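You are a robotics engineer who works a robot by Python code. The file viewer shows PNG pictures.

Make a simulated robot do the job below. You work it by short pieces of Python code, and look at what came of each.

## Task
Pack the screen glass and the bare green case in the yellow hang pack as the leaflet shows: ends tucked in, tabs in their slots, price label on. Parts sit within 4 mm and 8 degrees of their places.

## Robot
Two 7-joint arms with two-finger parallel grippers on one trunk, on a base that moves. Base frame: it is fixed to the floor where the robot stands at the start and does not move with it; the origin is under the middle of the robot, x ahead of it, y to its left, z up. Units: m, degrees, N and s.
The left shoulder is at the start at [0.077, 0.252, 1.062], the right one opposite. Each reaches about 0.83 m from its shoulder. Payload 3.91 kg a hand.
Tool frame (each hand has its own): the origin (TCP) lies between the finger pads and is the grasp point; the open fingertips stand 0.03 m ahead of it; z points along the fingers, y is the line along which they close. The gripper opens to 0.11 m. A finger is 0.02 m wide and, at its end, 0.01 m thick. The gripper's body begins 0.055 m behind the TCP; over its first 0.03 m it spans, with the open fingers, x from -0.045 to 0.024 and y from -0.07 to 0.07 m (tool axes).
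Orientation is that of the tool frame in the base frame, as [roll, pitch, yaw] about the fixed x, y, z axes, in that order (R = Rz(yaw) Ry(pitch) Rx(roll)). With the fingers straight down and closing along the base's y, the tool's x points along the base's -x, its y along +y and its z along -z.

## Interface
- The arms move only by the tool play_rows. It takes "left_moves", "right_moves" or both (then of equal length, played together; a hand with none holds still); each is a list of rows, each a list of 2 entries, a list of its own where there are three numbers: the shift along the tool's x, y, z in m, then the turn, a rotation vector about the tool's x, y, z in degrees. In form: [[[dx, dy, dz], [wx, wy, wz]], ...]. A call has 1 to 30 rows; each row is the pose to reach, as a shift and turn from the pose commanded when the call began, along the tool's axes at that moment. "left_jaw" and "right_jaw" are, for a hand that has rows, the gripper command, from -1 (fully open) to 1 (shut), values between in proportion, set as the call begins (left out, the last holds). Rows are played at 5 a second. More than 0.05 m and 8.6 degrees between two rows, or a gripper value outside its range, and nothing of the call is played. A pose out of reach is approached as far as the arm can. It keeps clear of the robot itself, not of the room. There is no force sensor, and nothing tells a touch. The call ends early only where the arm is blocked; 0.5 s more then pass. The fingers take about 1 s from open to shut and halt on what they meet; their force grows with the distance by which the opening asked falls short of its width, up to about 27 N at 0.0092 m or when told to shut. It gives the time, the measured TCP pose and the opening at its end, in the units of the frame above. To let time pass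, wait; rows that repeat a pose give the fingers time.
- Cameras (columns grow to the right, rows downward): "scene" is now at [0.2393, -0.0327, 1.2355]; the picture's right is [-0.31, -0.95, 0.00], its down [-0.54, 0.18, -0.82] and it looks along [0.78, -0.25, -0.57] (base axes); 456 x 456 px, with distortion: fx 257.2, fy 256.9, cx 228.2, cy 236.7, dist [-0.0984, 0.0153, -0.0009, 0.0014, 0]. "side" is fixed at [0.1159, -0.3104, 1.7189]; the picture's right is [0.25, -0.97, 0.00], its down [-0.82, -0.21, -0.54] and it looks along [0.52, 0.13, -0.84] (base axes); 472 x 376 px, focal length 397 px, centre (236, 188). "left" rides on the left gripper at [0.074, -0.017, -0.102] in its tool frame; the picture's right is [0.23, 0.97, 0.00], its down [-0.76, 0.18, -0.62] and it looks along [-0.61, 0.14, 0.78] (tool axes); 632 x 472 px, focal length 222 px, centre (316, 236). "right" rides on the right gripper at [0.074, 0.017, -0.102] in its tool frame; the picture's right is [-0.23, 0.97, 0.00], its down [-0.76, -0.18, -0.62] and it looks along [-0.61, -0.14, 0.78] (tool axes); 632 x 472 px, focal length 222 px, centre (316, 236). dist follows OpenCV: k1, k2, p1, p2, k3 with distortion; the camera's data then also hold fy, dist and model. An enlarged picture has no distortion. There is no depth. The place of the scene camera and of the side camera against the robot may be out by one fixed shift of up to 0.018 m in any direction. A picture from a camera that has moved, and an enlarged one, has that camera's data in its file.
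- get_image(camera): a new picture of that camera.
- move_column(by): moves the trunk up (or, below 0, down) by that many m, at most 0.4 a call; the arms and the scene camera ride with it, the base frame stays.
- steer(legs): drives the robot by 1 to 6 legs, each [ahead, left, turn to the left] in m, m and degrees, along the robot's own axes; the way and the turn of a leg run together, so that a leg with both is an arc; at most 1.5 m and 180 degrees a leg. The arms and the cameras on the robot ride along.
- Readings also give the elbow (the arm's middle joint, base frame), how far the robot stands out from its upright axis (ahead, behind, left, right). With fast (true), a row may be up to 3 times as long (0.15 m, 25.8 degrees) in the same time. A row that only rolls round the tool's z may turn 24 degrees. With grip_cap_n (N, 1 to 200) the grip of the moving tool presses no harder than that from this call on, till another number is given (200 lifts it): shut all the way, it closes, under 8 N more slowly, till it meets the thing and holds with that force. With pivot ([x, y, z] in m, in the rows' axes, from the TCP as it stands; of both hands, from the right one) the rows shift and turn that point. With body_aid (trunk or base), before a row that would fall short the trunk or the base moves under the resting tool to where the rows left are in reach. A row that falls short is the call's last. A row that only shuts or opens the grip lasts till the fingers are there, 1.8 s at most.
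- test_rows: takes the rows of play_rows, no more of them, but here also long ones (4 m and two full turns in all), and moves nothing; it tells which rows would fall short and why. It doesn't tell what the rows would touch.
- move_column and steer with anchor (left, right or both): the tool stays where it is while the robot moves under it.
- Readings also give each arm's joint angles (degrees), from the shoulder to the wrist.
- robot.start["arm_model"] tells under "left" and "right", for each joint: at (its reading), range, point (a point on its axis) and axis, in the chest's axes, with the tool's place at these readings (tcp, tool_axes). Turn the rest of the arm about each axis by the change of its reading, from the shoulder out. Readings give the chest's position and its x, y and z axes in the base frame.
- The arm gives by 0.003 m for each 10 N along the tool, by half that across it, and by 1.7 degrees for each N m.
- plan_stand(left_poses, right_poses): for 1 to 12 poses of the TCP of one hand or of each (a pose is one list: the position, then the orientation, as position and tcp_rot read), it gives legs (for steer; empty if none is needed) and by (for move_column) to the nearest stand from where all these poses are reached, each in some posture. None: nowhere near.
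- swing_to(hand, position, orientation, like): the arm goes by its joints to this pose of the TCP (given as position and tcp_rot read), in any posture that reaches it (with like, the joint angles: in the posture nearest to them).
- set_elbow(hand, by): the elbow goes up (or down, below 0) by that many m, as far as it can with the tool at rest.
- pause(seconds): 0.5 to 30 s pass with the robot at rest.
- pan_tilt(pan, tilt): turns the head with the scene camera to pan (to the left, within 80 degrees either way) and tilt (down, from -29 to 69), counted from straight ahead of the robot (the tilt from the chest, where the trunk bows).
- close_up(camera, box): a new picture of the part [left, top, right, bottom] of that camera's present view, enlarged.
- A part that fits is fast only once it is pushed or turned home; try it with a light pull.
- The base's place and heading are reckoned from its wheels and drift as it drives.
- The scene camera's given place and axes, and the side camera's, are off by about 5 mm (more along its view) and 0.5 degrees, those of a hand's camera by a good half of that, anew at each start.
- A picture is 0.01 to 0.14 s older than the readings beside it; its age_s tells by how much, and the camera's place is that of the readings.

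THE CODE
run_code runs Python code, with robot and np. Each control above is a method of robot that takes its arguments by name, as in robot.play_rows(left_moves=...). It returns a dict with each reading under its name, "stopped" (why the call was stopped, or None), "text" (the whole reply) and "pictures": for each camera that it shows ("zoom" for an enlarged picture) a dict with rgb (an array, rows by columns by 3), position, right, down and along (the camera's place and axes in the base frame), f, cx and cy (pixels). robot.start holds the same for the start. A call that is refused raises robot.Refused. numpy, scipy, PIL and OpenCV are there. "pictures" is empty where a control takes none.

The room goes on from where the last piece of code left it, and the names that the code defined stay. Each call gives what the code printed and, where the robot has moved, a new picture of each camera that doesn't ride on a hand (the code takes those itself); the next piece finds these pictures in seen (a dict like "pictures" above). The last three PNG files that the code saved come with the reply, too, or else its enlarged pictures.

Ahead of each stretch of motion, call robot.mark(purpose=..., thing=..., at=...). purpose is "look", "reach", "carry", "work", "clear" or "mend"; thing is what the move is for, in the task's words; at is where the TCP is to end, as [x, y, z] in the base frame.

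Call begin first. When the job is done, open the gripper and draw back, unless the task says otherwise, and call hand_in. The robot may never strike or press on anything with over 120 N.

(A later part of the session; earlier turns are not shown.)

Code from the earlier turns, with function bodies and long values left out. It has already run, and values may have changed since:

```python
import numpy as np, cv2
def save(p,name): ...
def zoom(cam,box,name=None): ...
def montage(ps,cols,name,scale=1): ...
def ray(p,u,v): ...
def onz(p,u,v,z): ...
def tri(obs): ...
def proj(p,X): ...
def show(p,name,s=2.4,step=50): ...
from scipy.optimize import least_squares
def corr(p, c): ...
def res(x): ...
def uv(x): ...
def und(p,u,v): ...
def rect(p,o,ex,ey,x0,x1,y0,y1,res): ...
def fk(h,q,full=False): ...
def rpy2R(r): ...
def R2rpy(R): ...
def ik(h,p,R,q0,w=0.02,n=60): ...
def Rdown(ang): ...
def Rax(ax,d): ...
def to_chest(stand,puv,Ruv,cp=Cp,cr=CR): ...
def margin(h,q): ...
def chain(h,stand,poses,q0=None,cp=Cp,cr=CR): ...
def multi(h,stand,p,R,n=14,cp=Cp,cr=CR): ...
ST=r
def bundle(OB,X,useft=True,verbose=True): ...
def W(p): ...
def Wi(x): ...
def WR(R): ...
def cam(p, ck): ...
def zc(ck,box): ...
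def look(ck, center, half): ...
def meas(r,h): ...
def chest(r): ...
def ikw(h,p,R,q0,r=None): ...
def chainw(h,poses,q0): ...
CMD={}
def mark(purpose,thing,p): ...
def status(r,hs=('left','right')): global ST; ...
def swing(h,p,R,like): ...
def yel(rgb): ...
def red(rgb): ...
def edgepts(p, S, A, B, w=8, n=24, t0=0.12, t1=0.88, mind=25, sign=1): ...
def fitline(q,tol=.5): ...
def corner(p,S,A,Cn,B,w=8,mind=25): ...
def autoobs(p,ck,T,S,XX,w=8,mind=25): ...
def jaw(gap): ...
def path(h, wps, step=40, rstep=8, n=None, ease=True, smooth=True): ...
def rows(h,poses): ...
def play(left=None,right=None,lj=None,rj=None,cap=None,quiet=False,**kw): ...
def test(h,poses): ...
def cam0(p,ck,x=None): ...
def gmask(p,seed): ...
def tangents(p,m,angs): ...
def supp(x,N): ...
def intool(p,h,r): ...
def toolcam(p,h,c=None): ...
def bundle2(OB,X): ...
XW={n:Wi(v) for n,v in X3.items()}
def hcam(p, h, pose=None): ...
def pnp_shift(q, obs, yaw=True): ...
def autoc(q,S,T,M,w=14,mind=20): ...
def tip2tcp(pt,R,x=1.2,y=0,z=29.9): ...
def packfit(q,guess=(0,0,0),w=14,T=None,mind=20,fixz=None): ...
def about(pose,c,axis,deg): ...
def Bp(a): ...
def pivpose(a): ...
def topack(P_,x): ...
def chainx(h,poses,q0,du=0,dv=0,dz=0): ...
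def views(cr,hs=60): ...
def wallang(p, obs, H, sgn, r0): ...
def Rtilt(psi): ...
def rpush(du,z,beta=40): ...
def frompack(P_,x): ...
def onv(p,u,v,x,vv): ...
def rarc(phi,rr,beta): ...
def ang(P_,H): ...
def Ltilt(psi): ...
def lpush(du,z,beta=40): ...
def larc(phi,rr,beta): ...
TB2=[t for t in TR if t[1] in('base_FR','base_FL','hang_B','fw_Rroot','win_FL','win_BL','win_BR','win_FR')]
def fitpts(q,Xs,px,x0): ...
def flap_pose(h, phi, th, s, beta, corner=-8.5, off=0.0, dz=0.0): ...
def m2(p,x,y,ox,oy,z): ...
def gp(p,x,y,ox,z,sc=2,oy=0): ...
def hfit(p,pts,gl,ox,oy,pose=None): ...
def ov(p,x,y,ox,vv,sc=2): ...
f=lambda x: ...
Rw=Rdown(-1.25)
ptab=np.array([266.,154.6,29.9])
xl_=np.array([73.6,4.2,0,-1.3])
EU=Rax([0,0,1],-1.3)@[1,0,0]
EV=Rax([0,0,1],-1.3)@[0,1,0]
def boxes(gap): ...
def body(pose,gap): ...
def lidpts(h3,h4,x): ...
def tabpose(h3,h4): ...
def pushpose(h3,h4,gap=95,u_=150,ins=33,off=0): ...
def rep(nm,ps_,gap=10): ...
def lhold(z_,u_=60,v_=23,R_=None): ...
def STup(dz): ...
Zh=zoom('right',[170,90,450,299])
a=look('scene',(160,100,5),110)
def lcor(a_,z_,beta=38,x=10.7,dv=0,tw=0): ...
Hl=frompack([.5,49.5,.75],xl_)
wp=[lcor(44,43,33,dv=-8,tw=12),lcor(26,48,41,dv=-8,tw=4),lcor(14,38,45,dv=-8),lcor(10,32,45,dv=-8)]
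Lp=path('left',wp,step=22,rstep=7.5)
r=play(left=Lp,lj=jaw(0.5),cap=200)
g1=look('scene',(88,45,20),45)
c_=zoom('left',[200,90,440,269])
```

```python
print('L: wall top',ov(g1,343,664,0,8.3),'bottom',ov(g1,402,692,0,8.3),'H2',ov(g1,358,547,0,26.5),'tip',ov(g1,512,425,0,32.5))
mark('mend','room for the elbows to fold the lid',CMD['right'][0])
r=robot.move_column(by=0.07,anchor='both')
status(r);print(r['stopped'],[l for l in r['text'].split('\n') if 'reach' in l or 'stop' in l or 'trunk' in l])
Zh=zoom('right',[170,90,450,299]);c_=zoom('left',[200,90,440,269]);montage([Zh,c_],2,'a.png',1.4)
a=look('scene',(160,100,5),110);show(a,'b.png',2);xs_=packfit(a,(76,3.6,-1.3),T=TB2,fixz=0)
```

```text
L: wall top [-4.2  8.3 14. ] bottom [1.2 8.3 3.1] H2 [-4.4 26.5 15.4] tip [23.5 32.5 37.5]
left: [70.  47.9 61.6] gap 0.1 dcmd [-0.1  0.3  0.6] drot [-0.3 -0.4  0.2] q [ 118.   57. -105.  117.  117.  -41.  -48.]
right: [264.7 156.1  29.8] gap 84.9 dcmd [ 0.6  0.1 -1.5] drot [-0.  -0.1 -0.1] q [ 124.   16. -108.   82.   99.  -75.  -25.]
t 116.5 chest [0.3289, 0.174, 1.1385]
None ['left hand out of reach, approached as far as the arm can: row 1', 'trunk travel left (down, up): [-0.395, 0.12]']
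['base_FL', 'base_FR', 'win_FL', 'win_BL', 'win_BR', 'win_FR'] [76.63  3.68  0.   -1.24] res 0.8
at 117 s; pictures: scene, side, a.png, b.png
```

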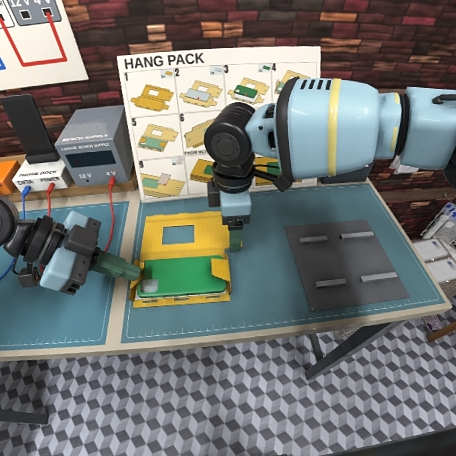

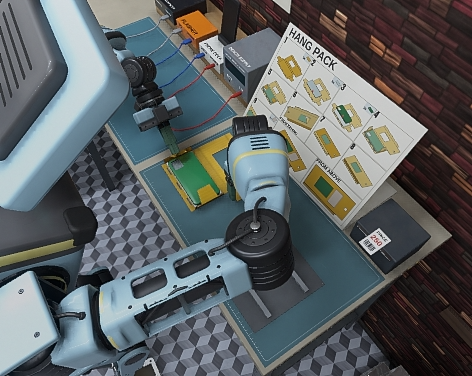

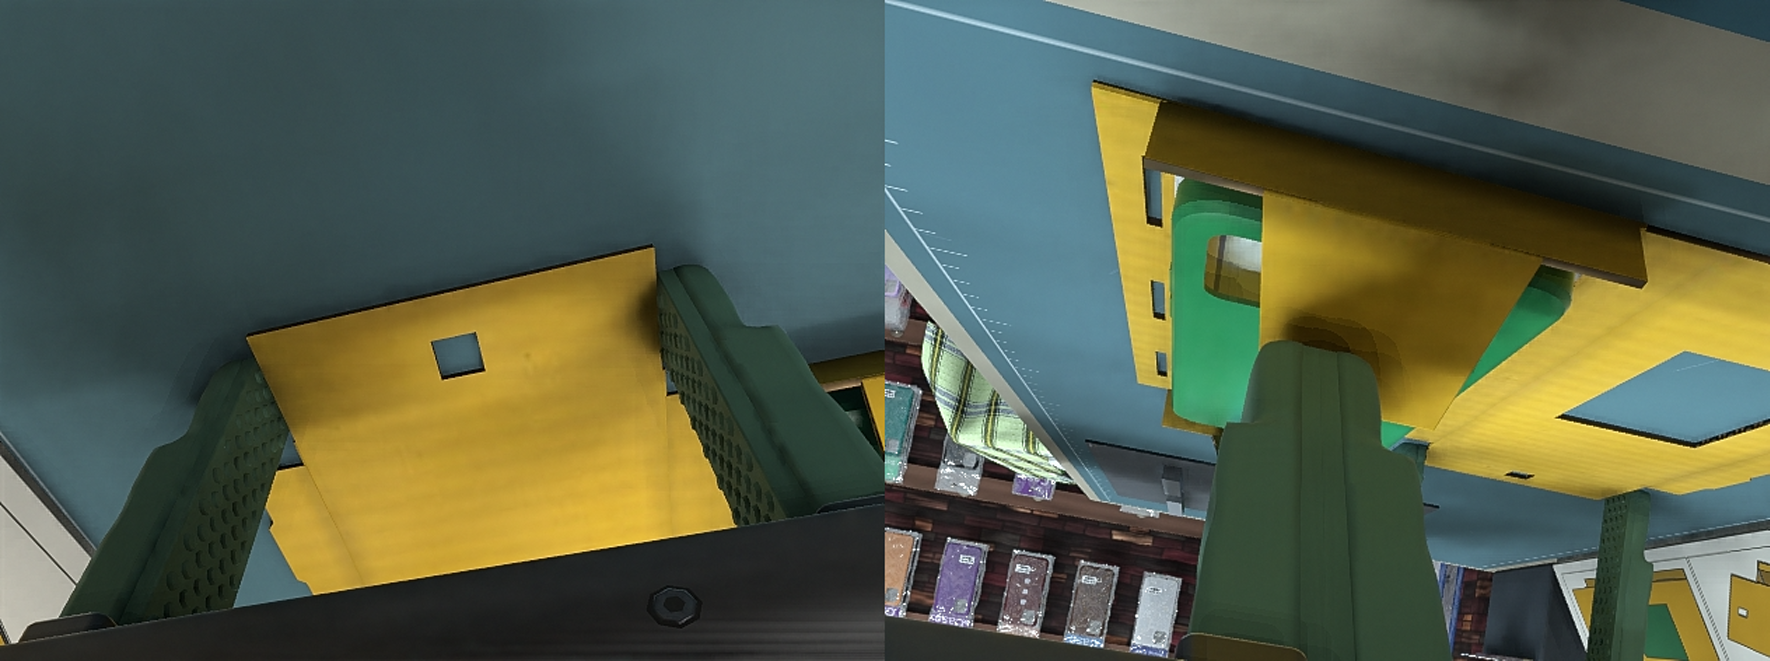

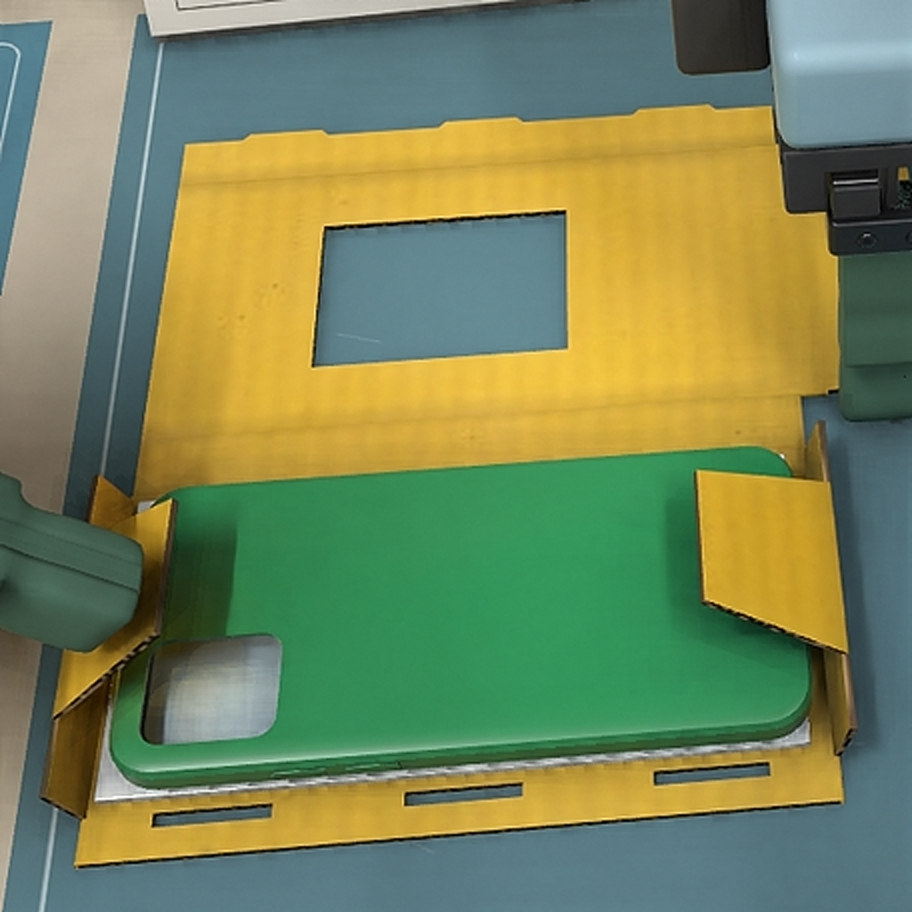

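```python
Lp=[lcor(11.5,26.5,45,dv=-8),lcor(13.8,21,45,dv=-8),lcor(15.3,16,45,dv=-8),lcor(15.5,12.8,45,dv=-8),lcor(15.5,11.3,45,dv=-8)]
mark('work','left flap, holding the pack down',Lp[-1][0])
r=play(left=Lp)
CMD['right']=(np.array([264.5,156.,30.3]),Rw)
ptab=CMD['right'][0].copy()
# hinge placed from the pinch itself: the tab's middle is under the TCP
EV=Rax([0,0,1],-1.25)@[0,1,0];EU=Rax([0,0,1],-1.25)@[1,0,0]
def tabpose(h3,h4):
    H3_=ptab-EV*(152.1-92.4)+[0,0,-29.7];H4_=ptab-EV*(152.1-109)+[0,0,-29.7]
    return about(about((ptab,Rw),H4_,EU,h4),H3_,EU,h3)
TS=[(3,.5),(8,2),(14,4),(20,6),(26,8),(32,10),(38,12),(44,14),(49.5,15.5),(53,16)]
Rp_=[tabpose(*k) for k in TS];test('right',Rp_)
g1=look('scene',(88,45,20),45);show(g1,'a.png',2)
```

```text
left: [75.3 48.3 44.2] gap 0.1 dcmd [-0.3  0.8  3.9] drot [-0.  -0.6  0.2] q [ 118.   55. -107.  116.  117.  -38.  -49.]
right: [264.6 155.9  29.9] gap 84.9 dcmd [ 0.5 -0.1 -1.4] drot [ 0.1 -0.1 -0.1] q [ 124.   16. -108.   82.   98.  -75.  -25.]
t 117.6 chest [0.3288, 0.1739, 1.1376]
every row is in reach
at 118 s; pictures: scene, side, a.png
```

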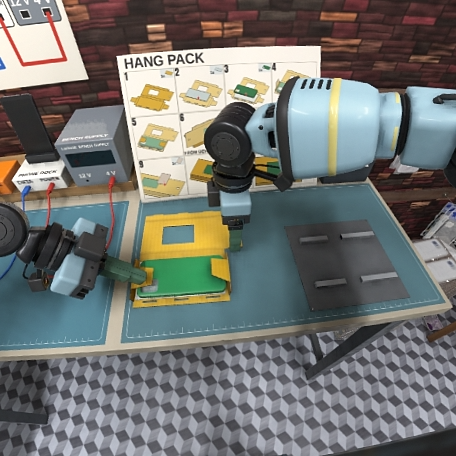

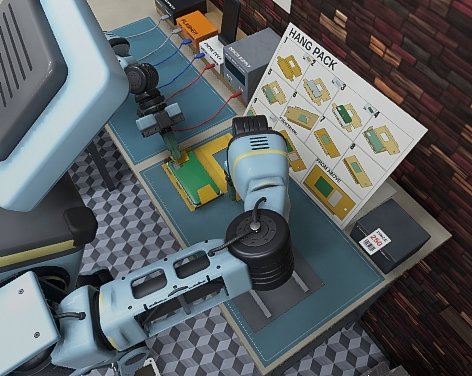

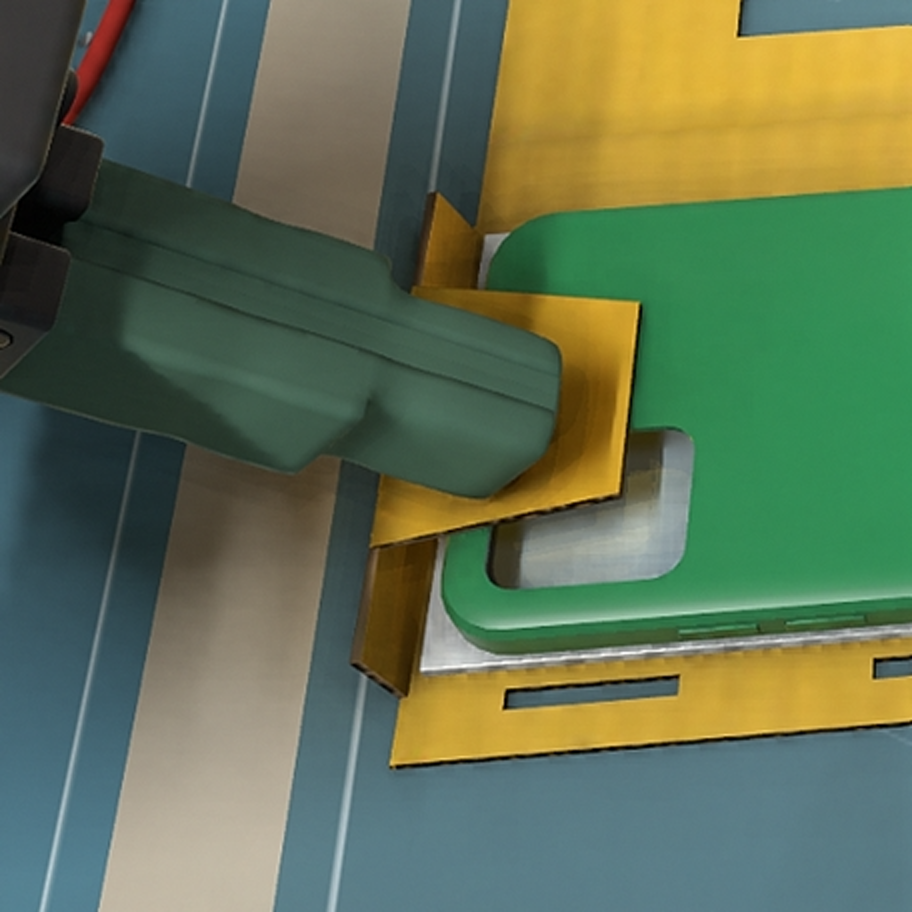

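```python
mark('work','spine and lid',Rp_[-1][0])
r=play(right=Rp_)
print([l for l in r['text'].split('\n') if 'reach' in l or 'stop' in l])
a=look('scene',(160,80,50),130);d=look('side',(160,90,40),110);Zh=zoom('right',[150,70,480,316]);c_=zoom('left',[230,90,590,359])
montage([a,d,Zh,c_],2,'a.png',1.3)
```

```text
left: [74.9 48.6 44.1] gap 0.1 dcmd [-0.7  1.1  3.8] drot [-0.  -0.6  0.2] q [ 117.   55. -108.  116.  117.  -38.  -50.]
right: [263.5  93.6  64.4] gap 80.3 dcmd [ 0.4 -0.4 -0.4] drot [0.3 0.1 0.3] q [ 128.   10. -129.  126.   19.  -98.   43.]
t 120.2 chest [0.3276, 0.1734, 1.1403]
[]
at 120 s; pictures: scene, side, a.png
```

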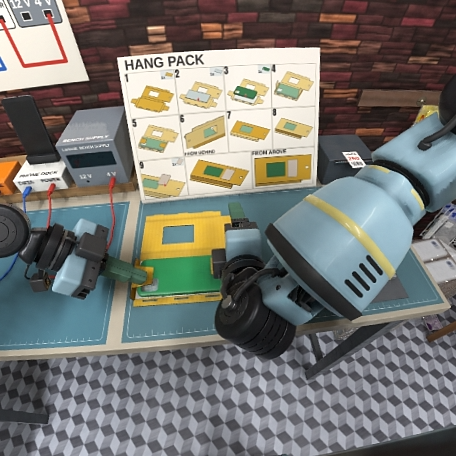

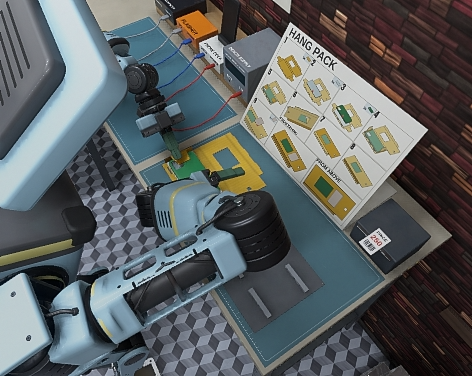

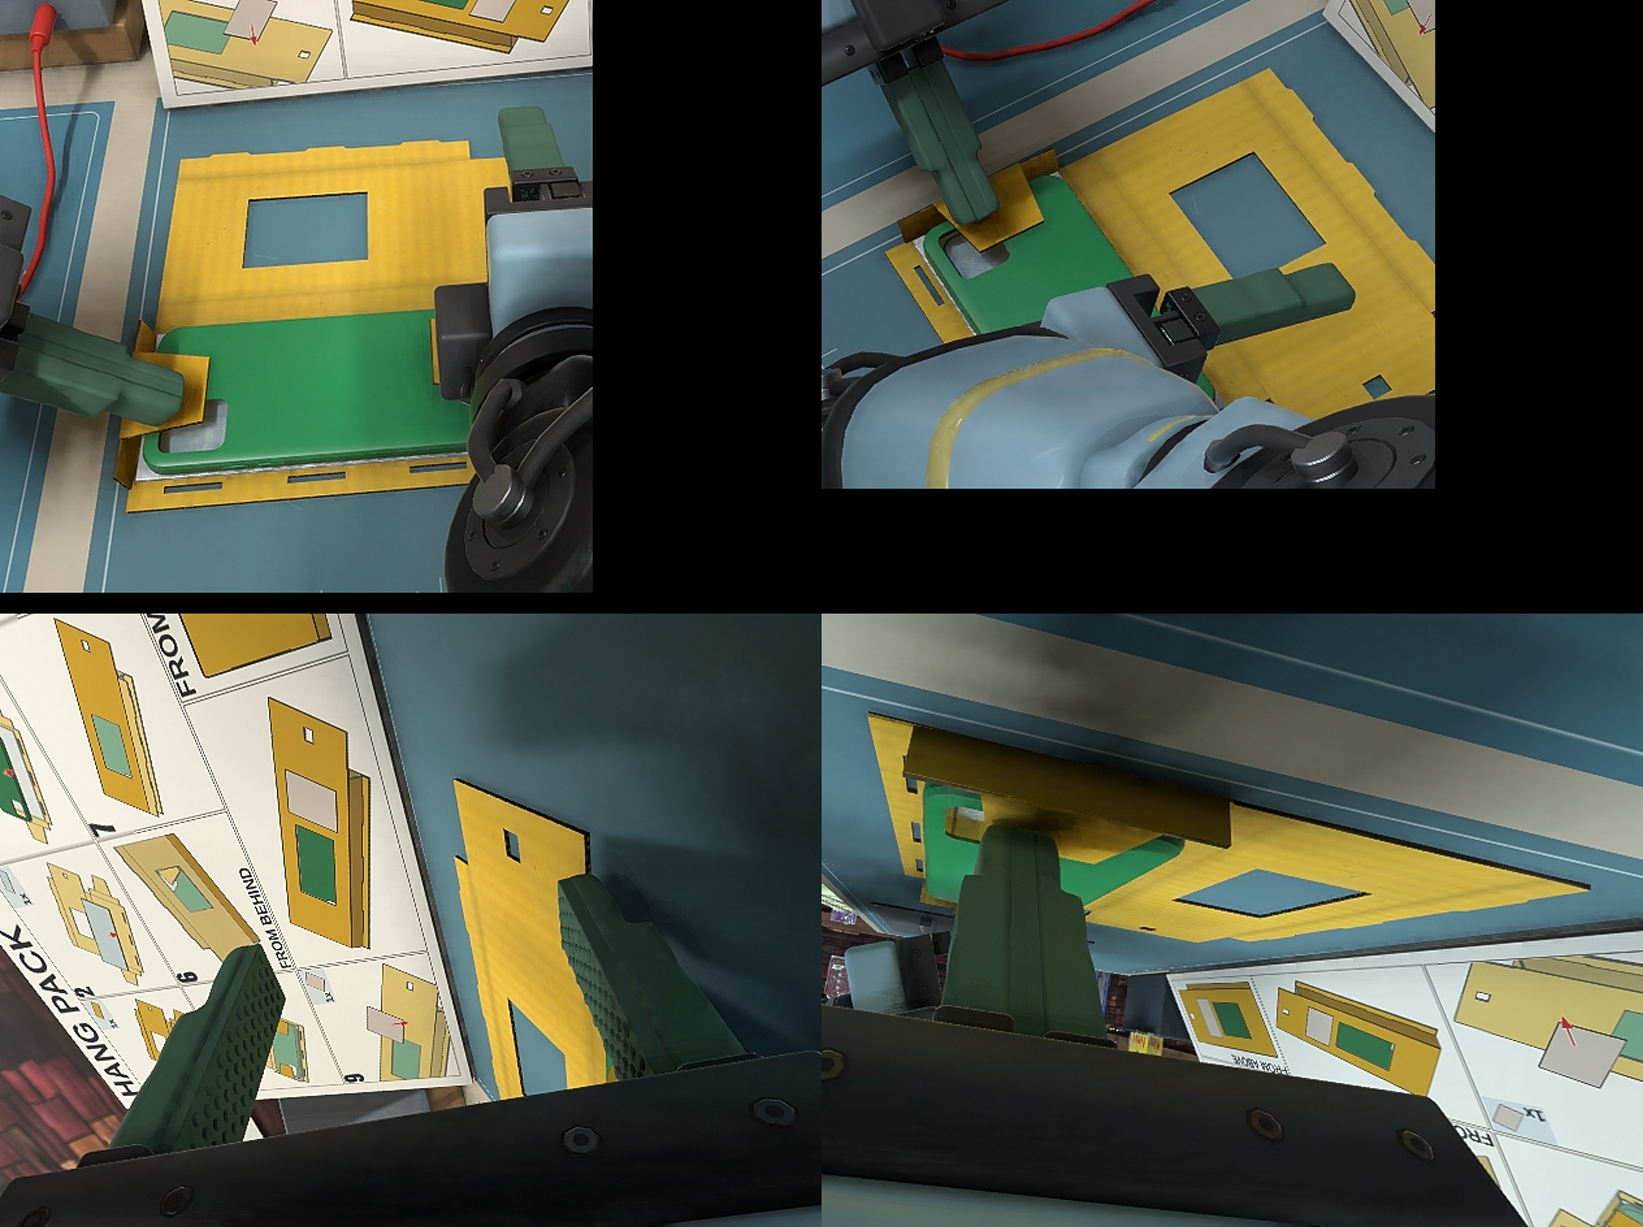

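```python
a=look('scene',(150,100,5),110);xs2=packfit(a,(76,3.6,-1.3),T=TB2,fixz=0)
print(xs_, frompack([187,152.1,0],xs2)-frompack([187,152.1,0],xs_))
def back(h3,h4,up):
    p_,R_=tabpose(h3,h4);return (p_+[0,0,up],R_)
wp=[back(44,13,7),back(25,7,11),back(8,2,12),(ptab+[1,0,9],Rw)]
Rp_=path('right',wp,step=30,rstep=8.3);print(len(Rp_))
mark('mend','hang tab of the lid',ptab)
r=play(right=Rp_,rj=jaw(96),cap=200)
print([l for l in r['text'].split('\n') if 'reach' in l or 'stop' in l])
Zh=zoom('right',[170,90,450,299]);show(Zh,'a.png',2)
```

```text
['base_FL', 'fw_Rroot', 'win_FL', 'win_BL', 'win_BR', 'win_FR'] [75.93  5.68  0.   -1.34] res 0.5
[76.627   3.6759  0.0001 -1.239 ] [-0.5198  1.8231 -0.0001]
10
left: [75.3 48.4 44.1] gap 0.1 dcmd [-0.3  0.9  3.8] drot [-0.1 -0.8  0.1] q [ 116.   55. -107.  115.  117.  -38.  -50.]
right: [265.9 154.1  41. ] gap 96.4 dcmd [ 0.4 -1.9  1.7] drot [-0.1  0.5  0.1] q [ 124.   16. -108.   82.  100.  -74.  -25.]
t 122.7 chest [0.3266, 0.1743, 1.1435]
[]
at 123 s; pictures: scene, side, a.png
```

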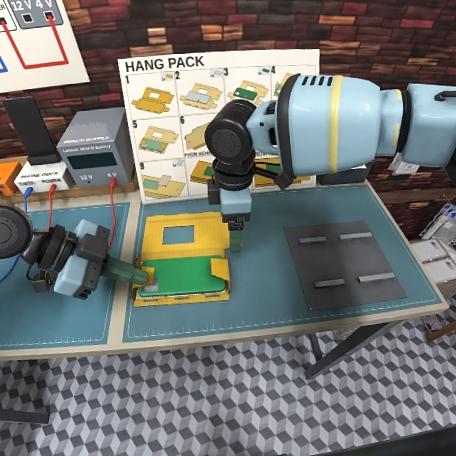

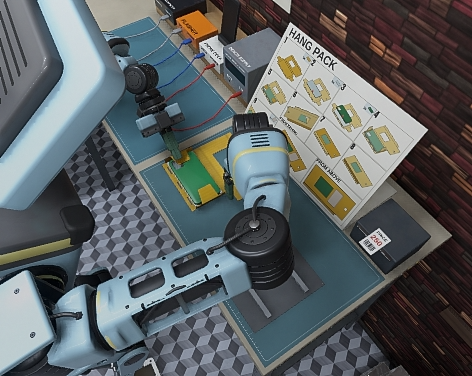

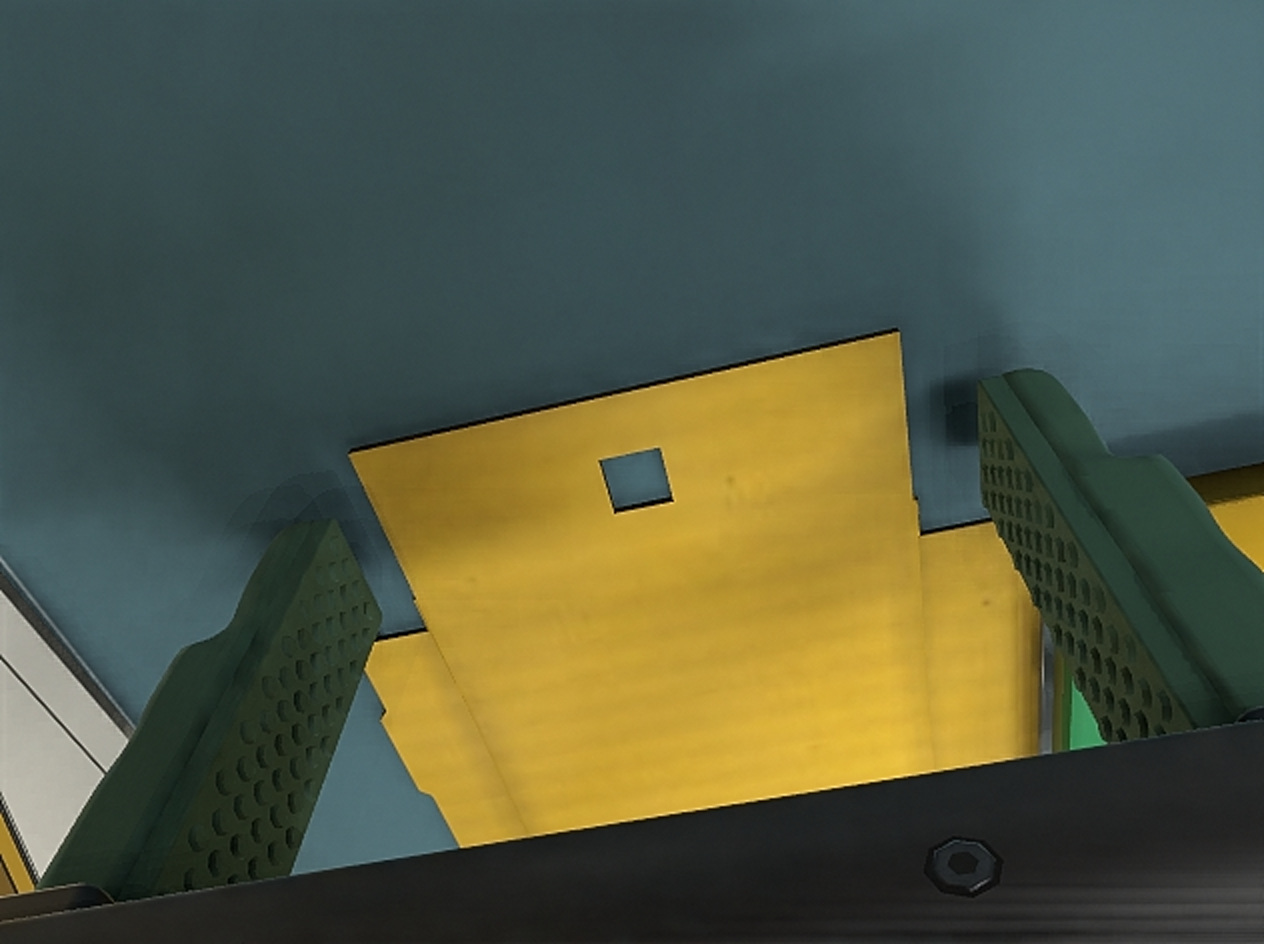

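```python
q_=hcam(Zh,'right')
Xs_=np.array([XW[k] for k in ('hang_B','hang_F','fw_Rroot','spine_R1')]);px_=np.array([(349,454),(899,333),(427,633),(921,535)])/2
f=lambda x:(proj(q_,frompack(Xs_,np.array([x[0],x[1],x[2],-1.3])))-px_).ravel()
s_=least_squares(f,[75,4,0]);print(s_.x,np.abs(s_.fun).max())
xr=np.array([*s_.x,-1.3]);print('tab middle',frompack([187,152.1,1.45],xr),'cmd',CMD['right'][0])
x_=fitpts(q_,Xs_,px_,[75,4,0,-1.2])
c_=zoom('left',[330,190,560,362]);a=look('scene',(150,100,5),110);xs_=packfit(a,(76,4.6,-1.3),T=TB2,fixz=0)
d=look('side',(150,200,0),70)
montage([c_,d],2,'a.png',1.5)
```

```text
[77.238   9.534  -1.2414] 1.4559478522681957
tab middle [266.5392 159.264    0.2086] cmd [265.5 156.   39.3]
[77.12  9.65 -1.25 -1.37] res 1.4
['base_FL', 'win_FL', 'win_BL', 'win_BR', 'win_FR'] [76.04  5.71  0.   -1.34] res 0.4
at 123 s; pictures: a.png
```

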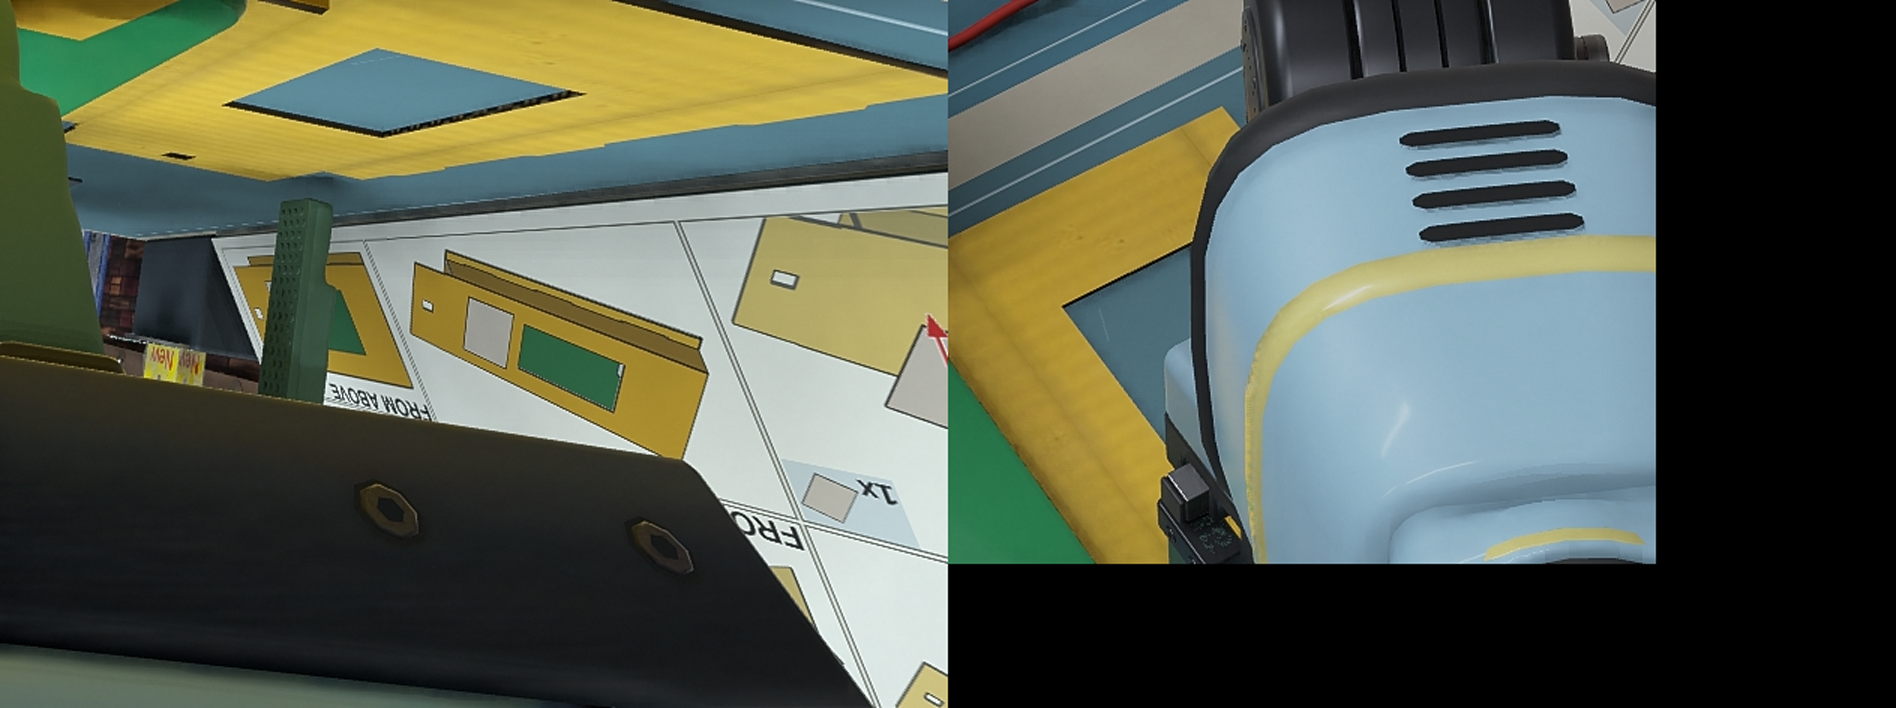

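```python
ptab=np.array([266.3,159.1,27.6]);Rw=Rdown(-1.33)
mark('mend','hang tab of the lid',ptab)
r=play(right=[(ptab+[0,0,5],Rw),(ptab+[0,0,1],Rw),(ptab,Rw)],rj=jaw(91),quiet=True)
Zh0=zoom('right',[200,150,420,314])
r=play(right=[(ptab,Rw)],rj=jaw(81),cap=11,quiet=True)
Zh=zoom('right',[200,150,420,314]);montage([Zh0,Zh],1,'a.png',1.6)
```

```text
right: [266.5 158.   31.3] gap 91.2 dcmd [ 0.2 -1.1  3.7] drot [ 0.  -0.   0.2] q [ 124.   15. -110.   81.  100.  -73.  -26.]
t 123.6 chest [0.3263, 0.1746, 1.1433]
right: [266.3 157.8  31.3] gap 85.4 dcmd [-0.  -1.3  3.7] drot [ 0.  -0.   0.2] q [ 124.   15. -110.   81.  100.  -73.  -26.]
t 124.3 chest [0.3262, 0.1746, 1.1432]
at 124 s; pictures: scene, side, a.png
```

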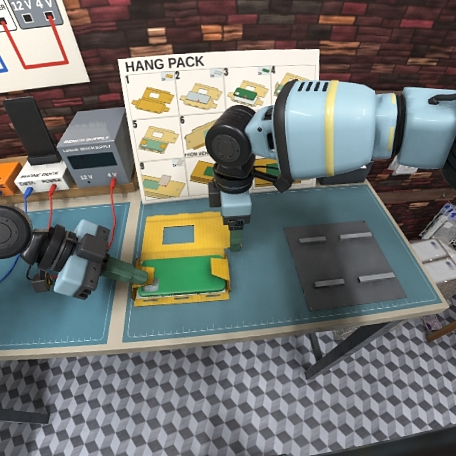

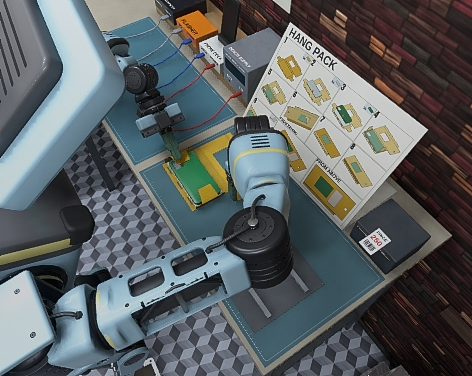

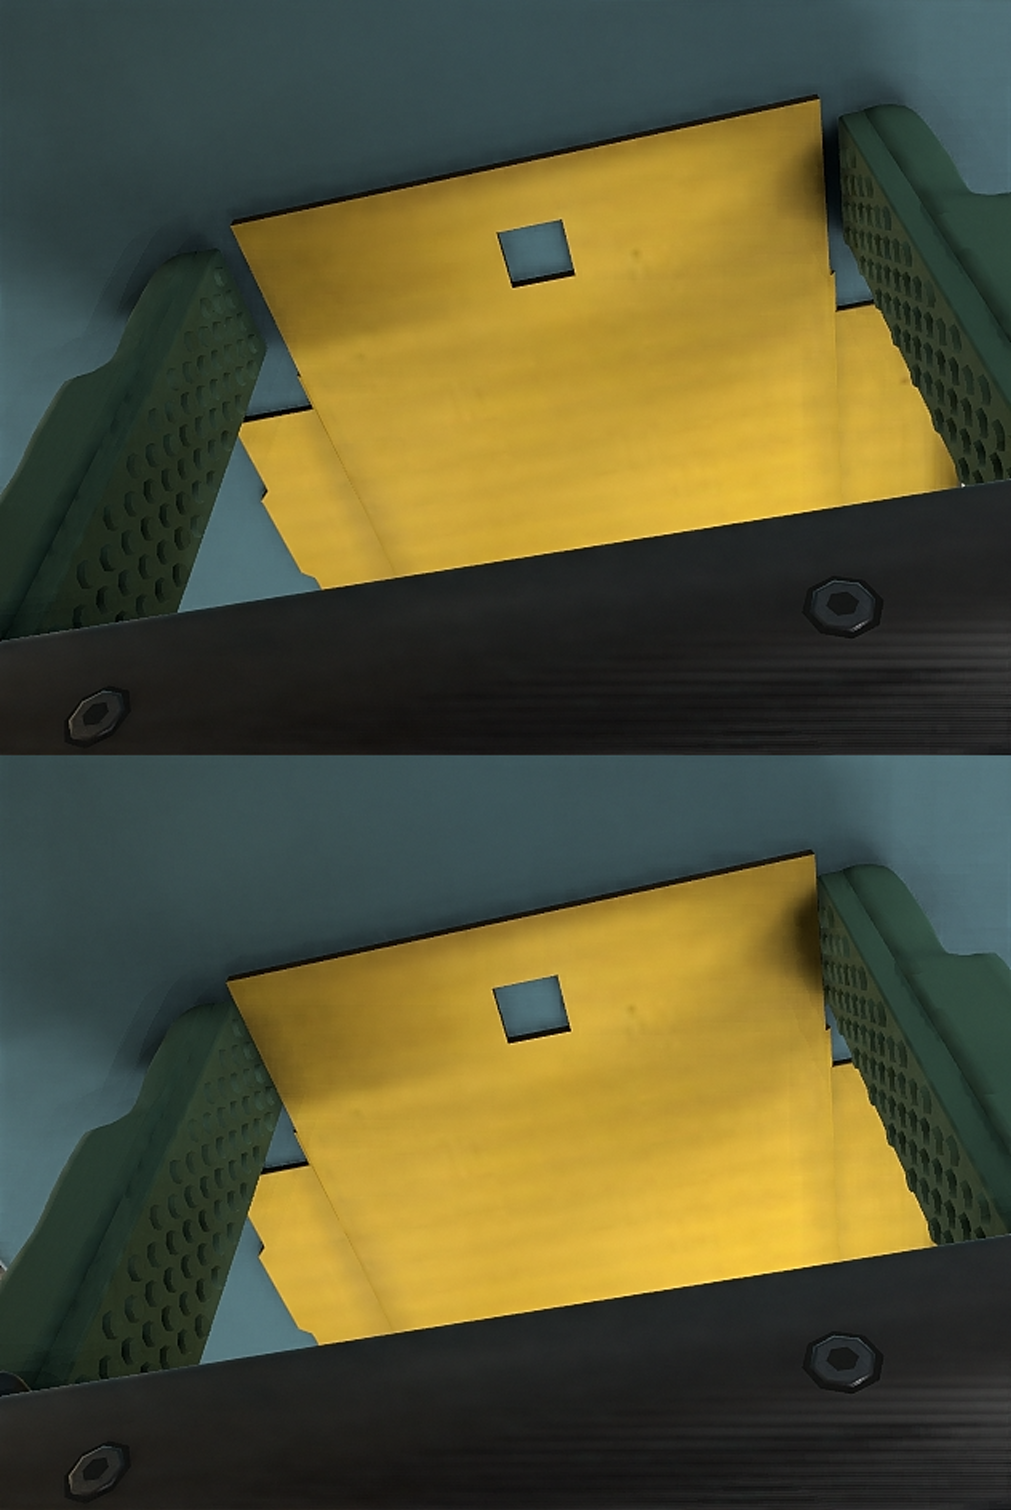

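```python
def tabfit(p,px_,sc,oy=0):
    q_=hcam(p,'right',(np.array([266.,155,30.7]),Rdown(-1.3)))
    f=lambda x:(proj(q_,frompack(Xs_,np.array([x[0],x[1],x[2],x[3]])))-(np.array(px_)-[0,oy])/sc).ravel()
    s_=least_squares(f,[75,4,0,-1.3]);print(s_.x.round(2),np.abs(s_.fun).max().round(1),'tab middle',frompack([187,152.1,1.45],s_.x).round(1))
Xs_=np.array([XW[k] for k in ('hang_B','hang_F','fw_Rroot','spine_R1')])
tabfit(Zh,[(228,981),(814,854),(309,1167),(833,1066)],1.6,755)
old=zoom('right',[170,90,450,299])
tabfit(old,[(352,483),(933,351),(433,665),(953,564)],2)
show(old,'a.png',2)
```

```text
[75.32  5.6  -0.18 -1.33] 2.0 tab middle [264.7 155.3   1.3]
[78.16  5.18  0.11 -1.05] 1.6 tab middle [267.  155.4   1.6]
at 124 s; pictures: a.png
```

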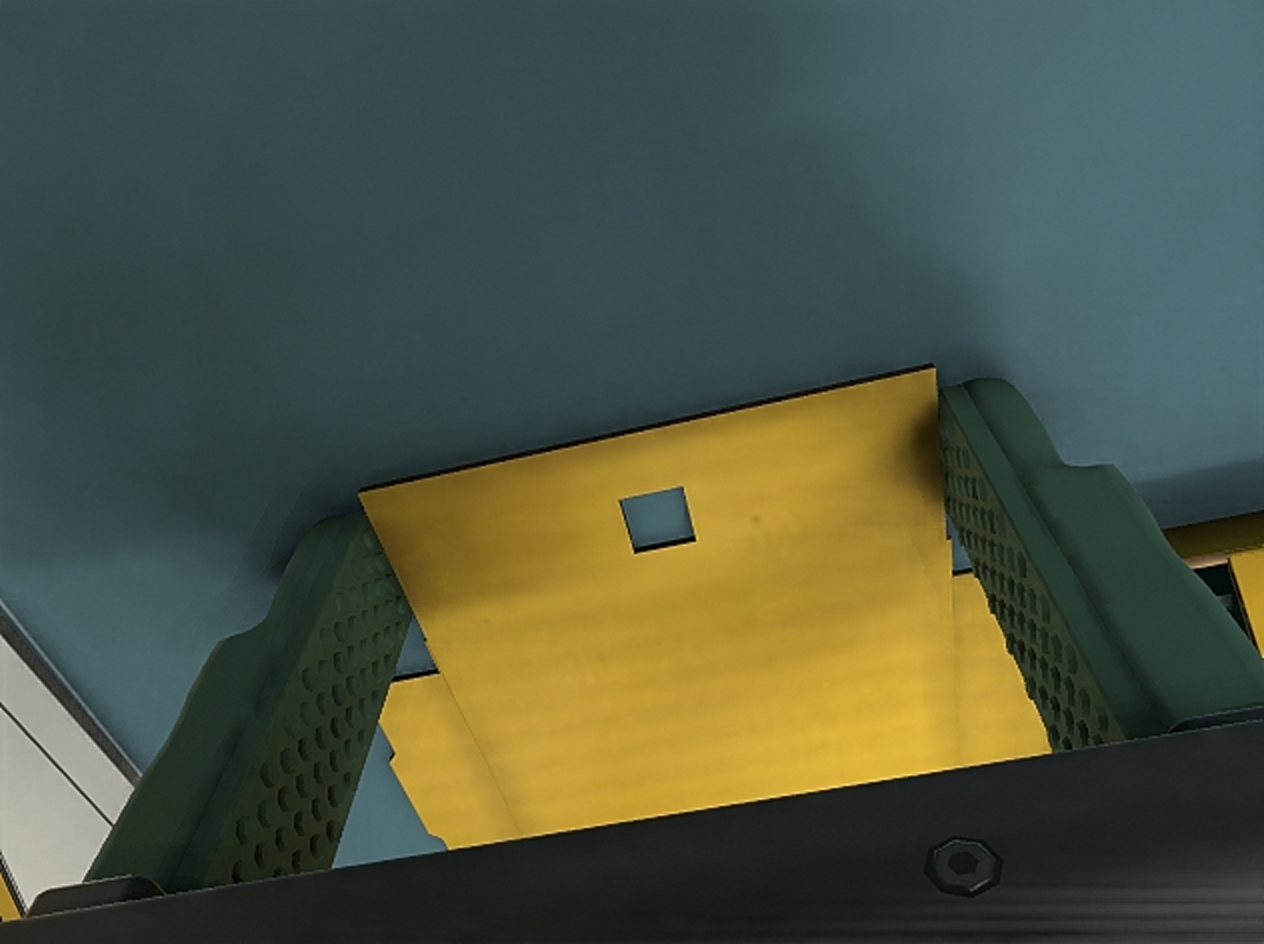

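```python
EV=Rax([0,0,1],-1.33)@[0,1,0];EU=Rax([0,0,1],-1.33)@[1,0,0]
pb=ptab+[0,0,.5]
def tabpose(h3,h4):
    H3_=pb-EV*(152.1-92.4-.3)+[0,0,-29.9];H4_=pb-EV*(152.1-109-.3)+[0,0,-29.9]
    return about(about((pb,Rw),H4_,EU,h4),H3_,EU,h3)
gs=[2,6,12,18.5,25,31.5,38,44.5,51,57.5,63.5,68,70,70,70]
Rp_=[tabpose(g/2,g/2) for g in gs]
Lp=[lcor(15.5,13,45,dv=-8),lcor(15.5,14.3,45,dv=-8)]
mark('work','spine and lid',Rp_[-1][0])
r=play(left=Lp,right=Rp_)
print([l for l in r['text'].split('\n') if 'reach' in l or 'stop' in l])
a=look('scene',(160,80,50),130);d=look('side',(160,90,40),110);Zh=zoom('right',[170,90,450,299]);c_=zoom('left',[230,90,590,359])
montage([a,d,Zh,c_],2,'a.png',1.3)
```

```text
left: [74.6 48.4 44.3] gap 0.1 dcmd [-1.   0.9  1. ] drot [-0.1 -0.4  0.4] q [ 117.   56. -107.  116.  116.  -38.  -49.]
right: [265.5  98.4  59.3] gap 81.5 dcmd [ 0.6 -1.4  1.1] drot [ 0.3  0.2 -0. ] q [ 128.   10. -130.  125.   18.  -98.   45.]
t 127.4 chest [0.3283, 0.1738, 1.1397]
[]
at 127 s; pictures: scene, side, a.png
```

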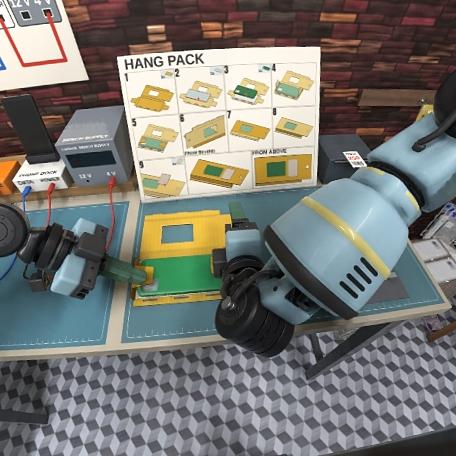

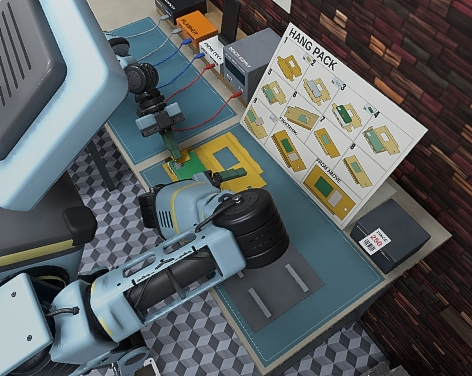

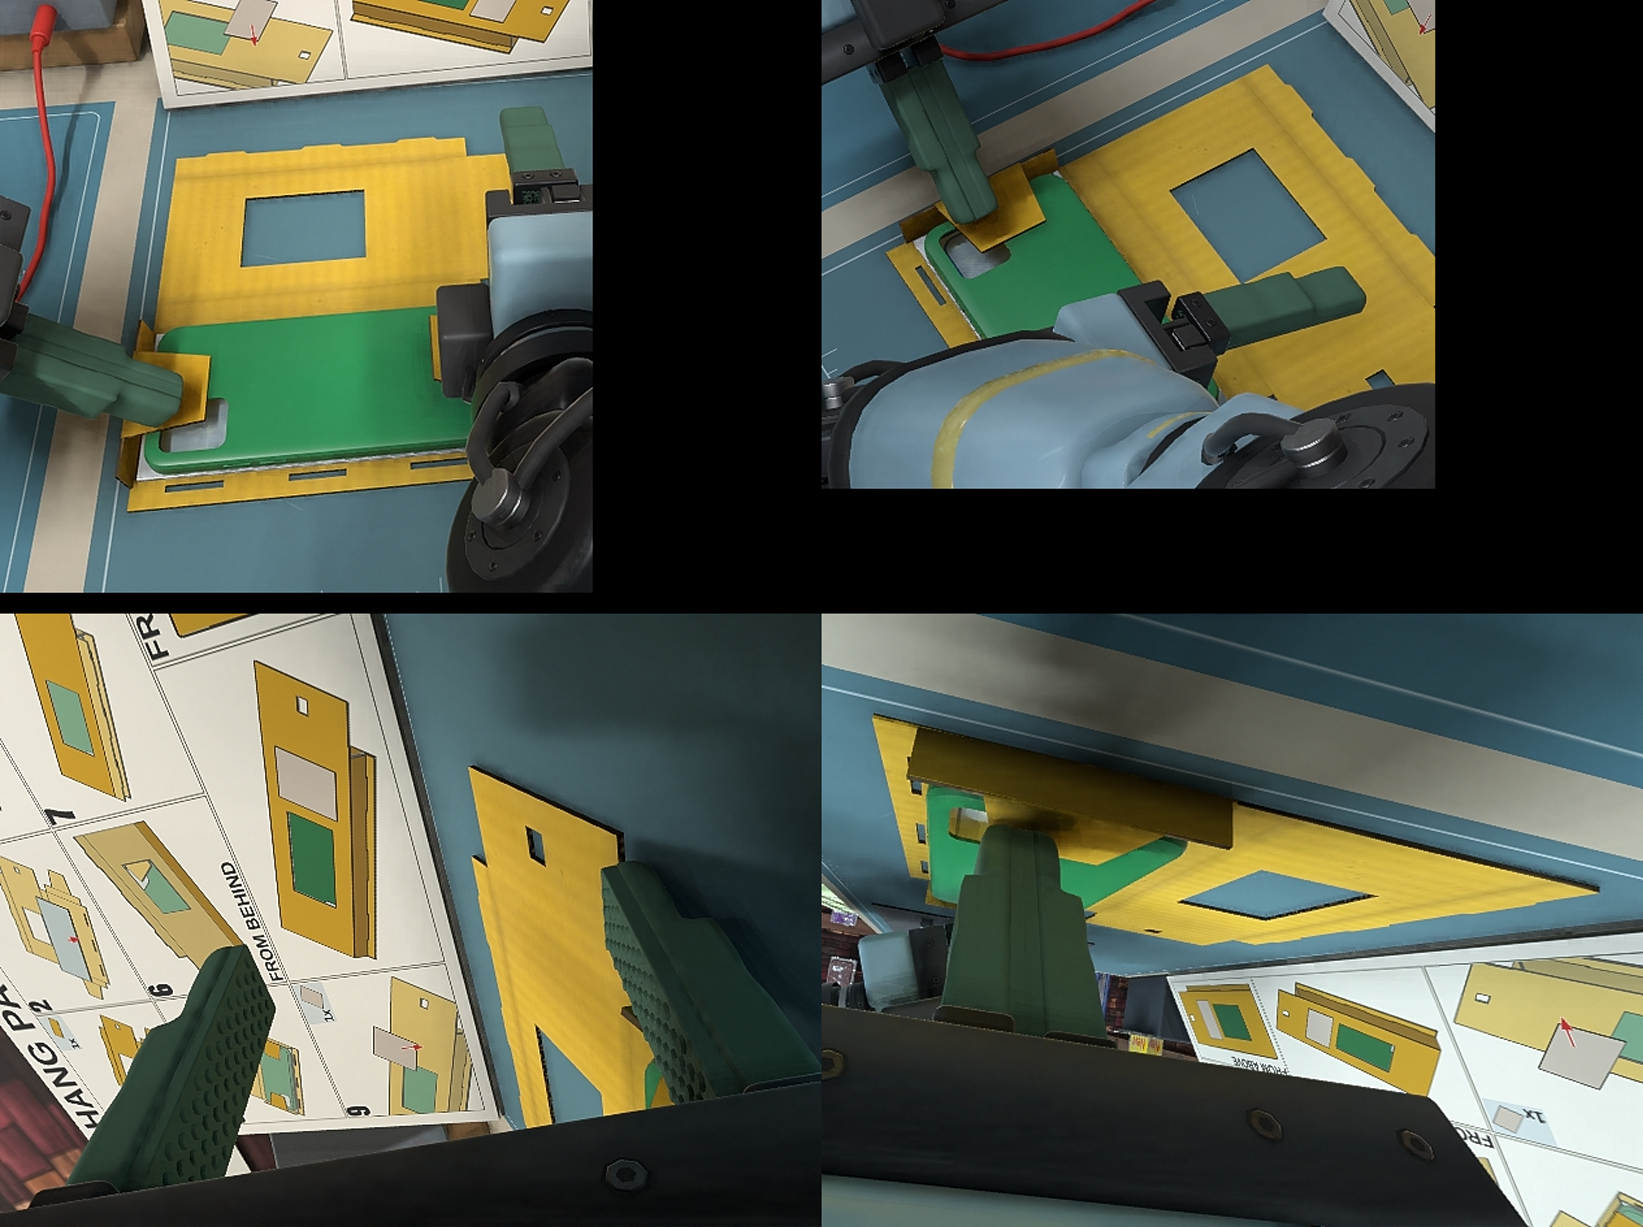

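```python
a=look('scene',(150,100,5),110);xs_=packfit(a,(74,7,-.3),T=TB2,fixz=0)
s1=zc('scene',[100,30,340,270]);s2=zc('side',[235,20,430,175]);s3=zc('side',[235,90,430,245])
montage([s1,s2],2,'a.png',1.9);show(s3,'b.png',1.9)
```

```text
['base_FL', 'fw_Rroot', 'win_FL', 'win_BL', 'win_BR', 'win_FR'] [75.86  7.16  0.   -0.56] res 0.5
at 127 s; pictures: a.png, b.png
```

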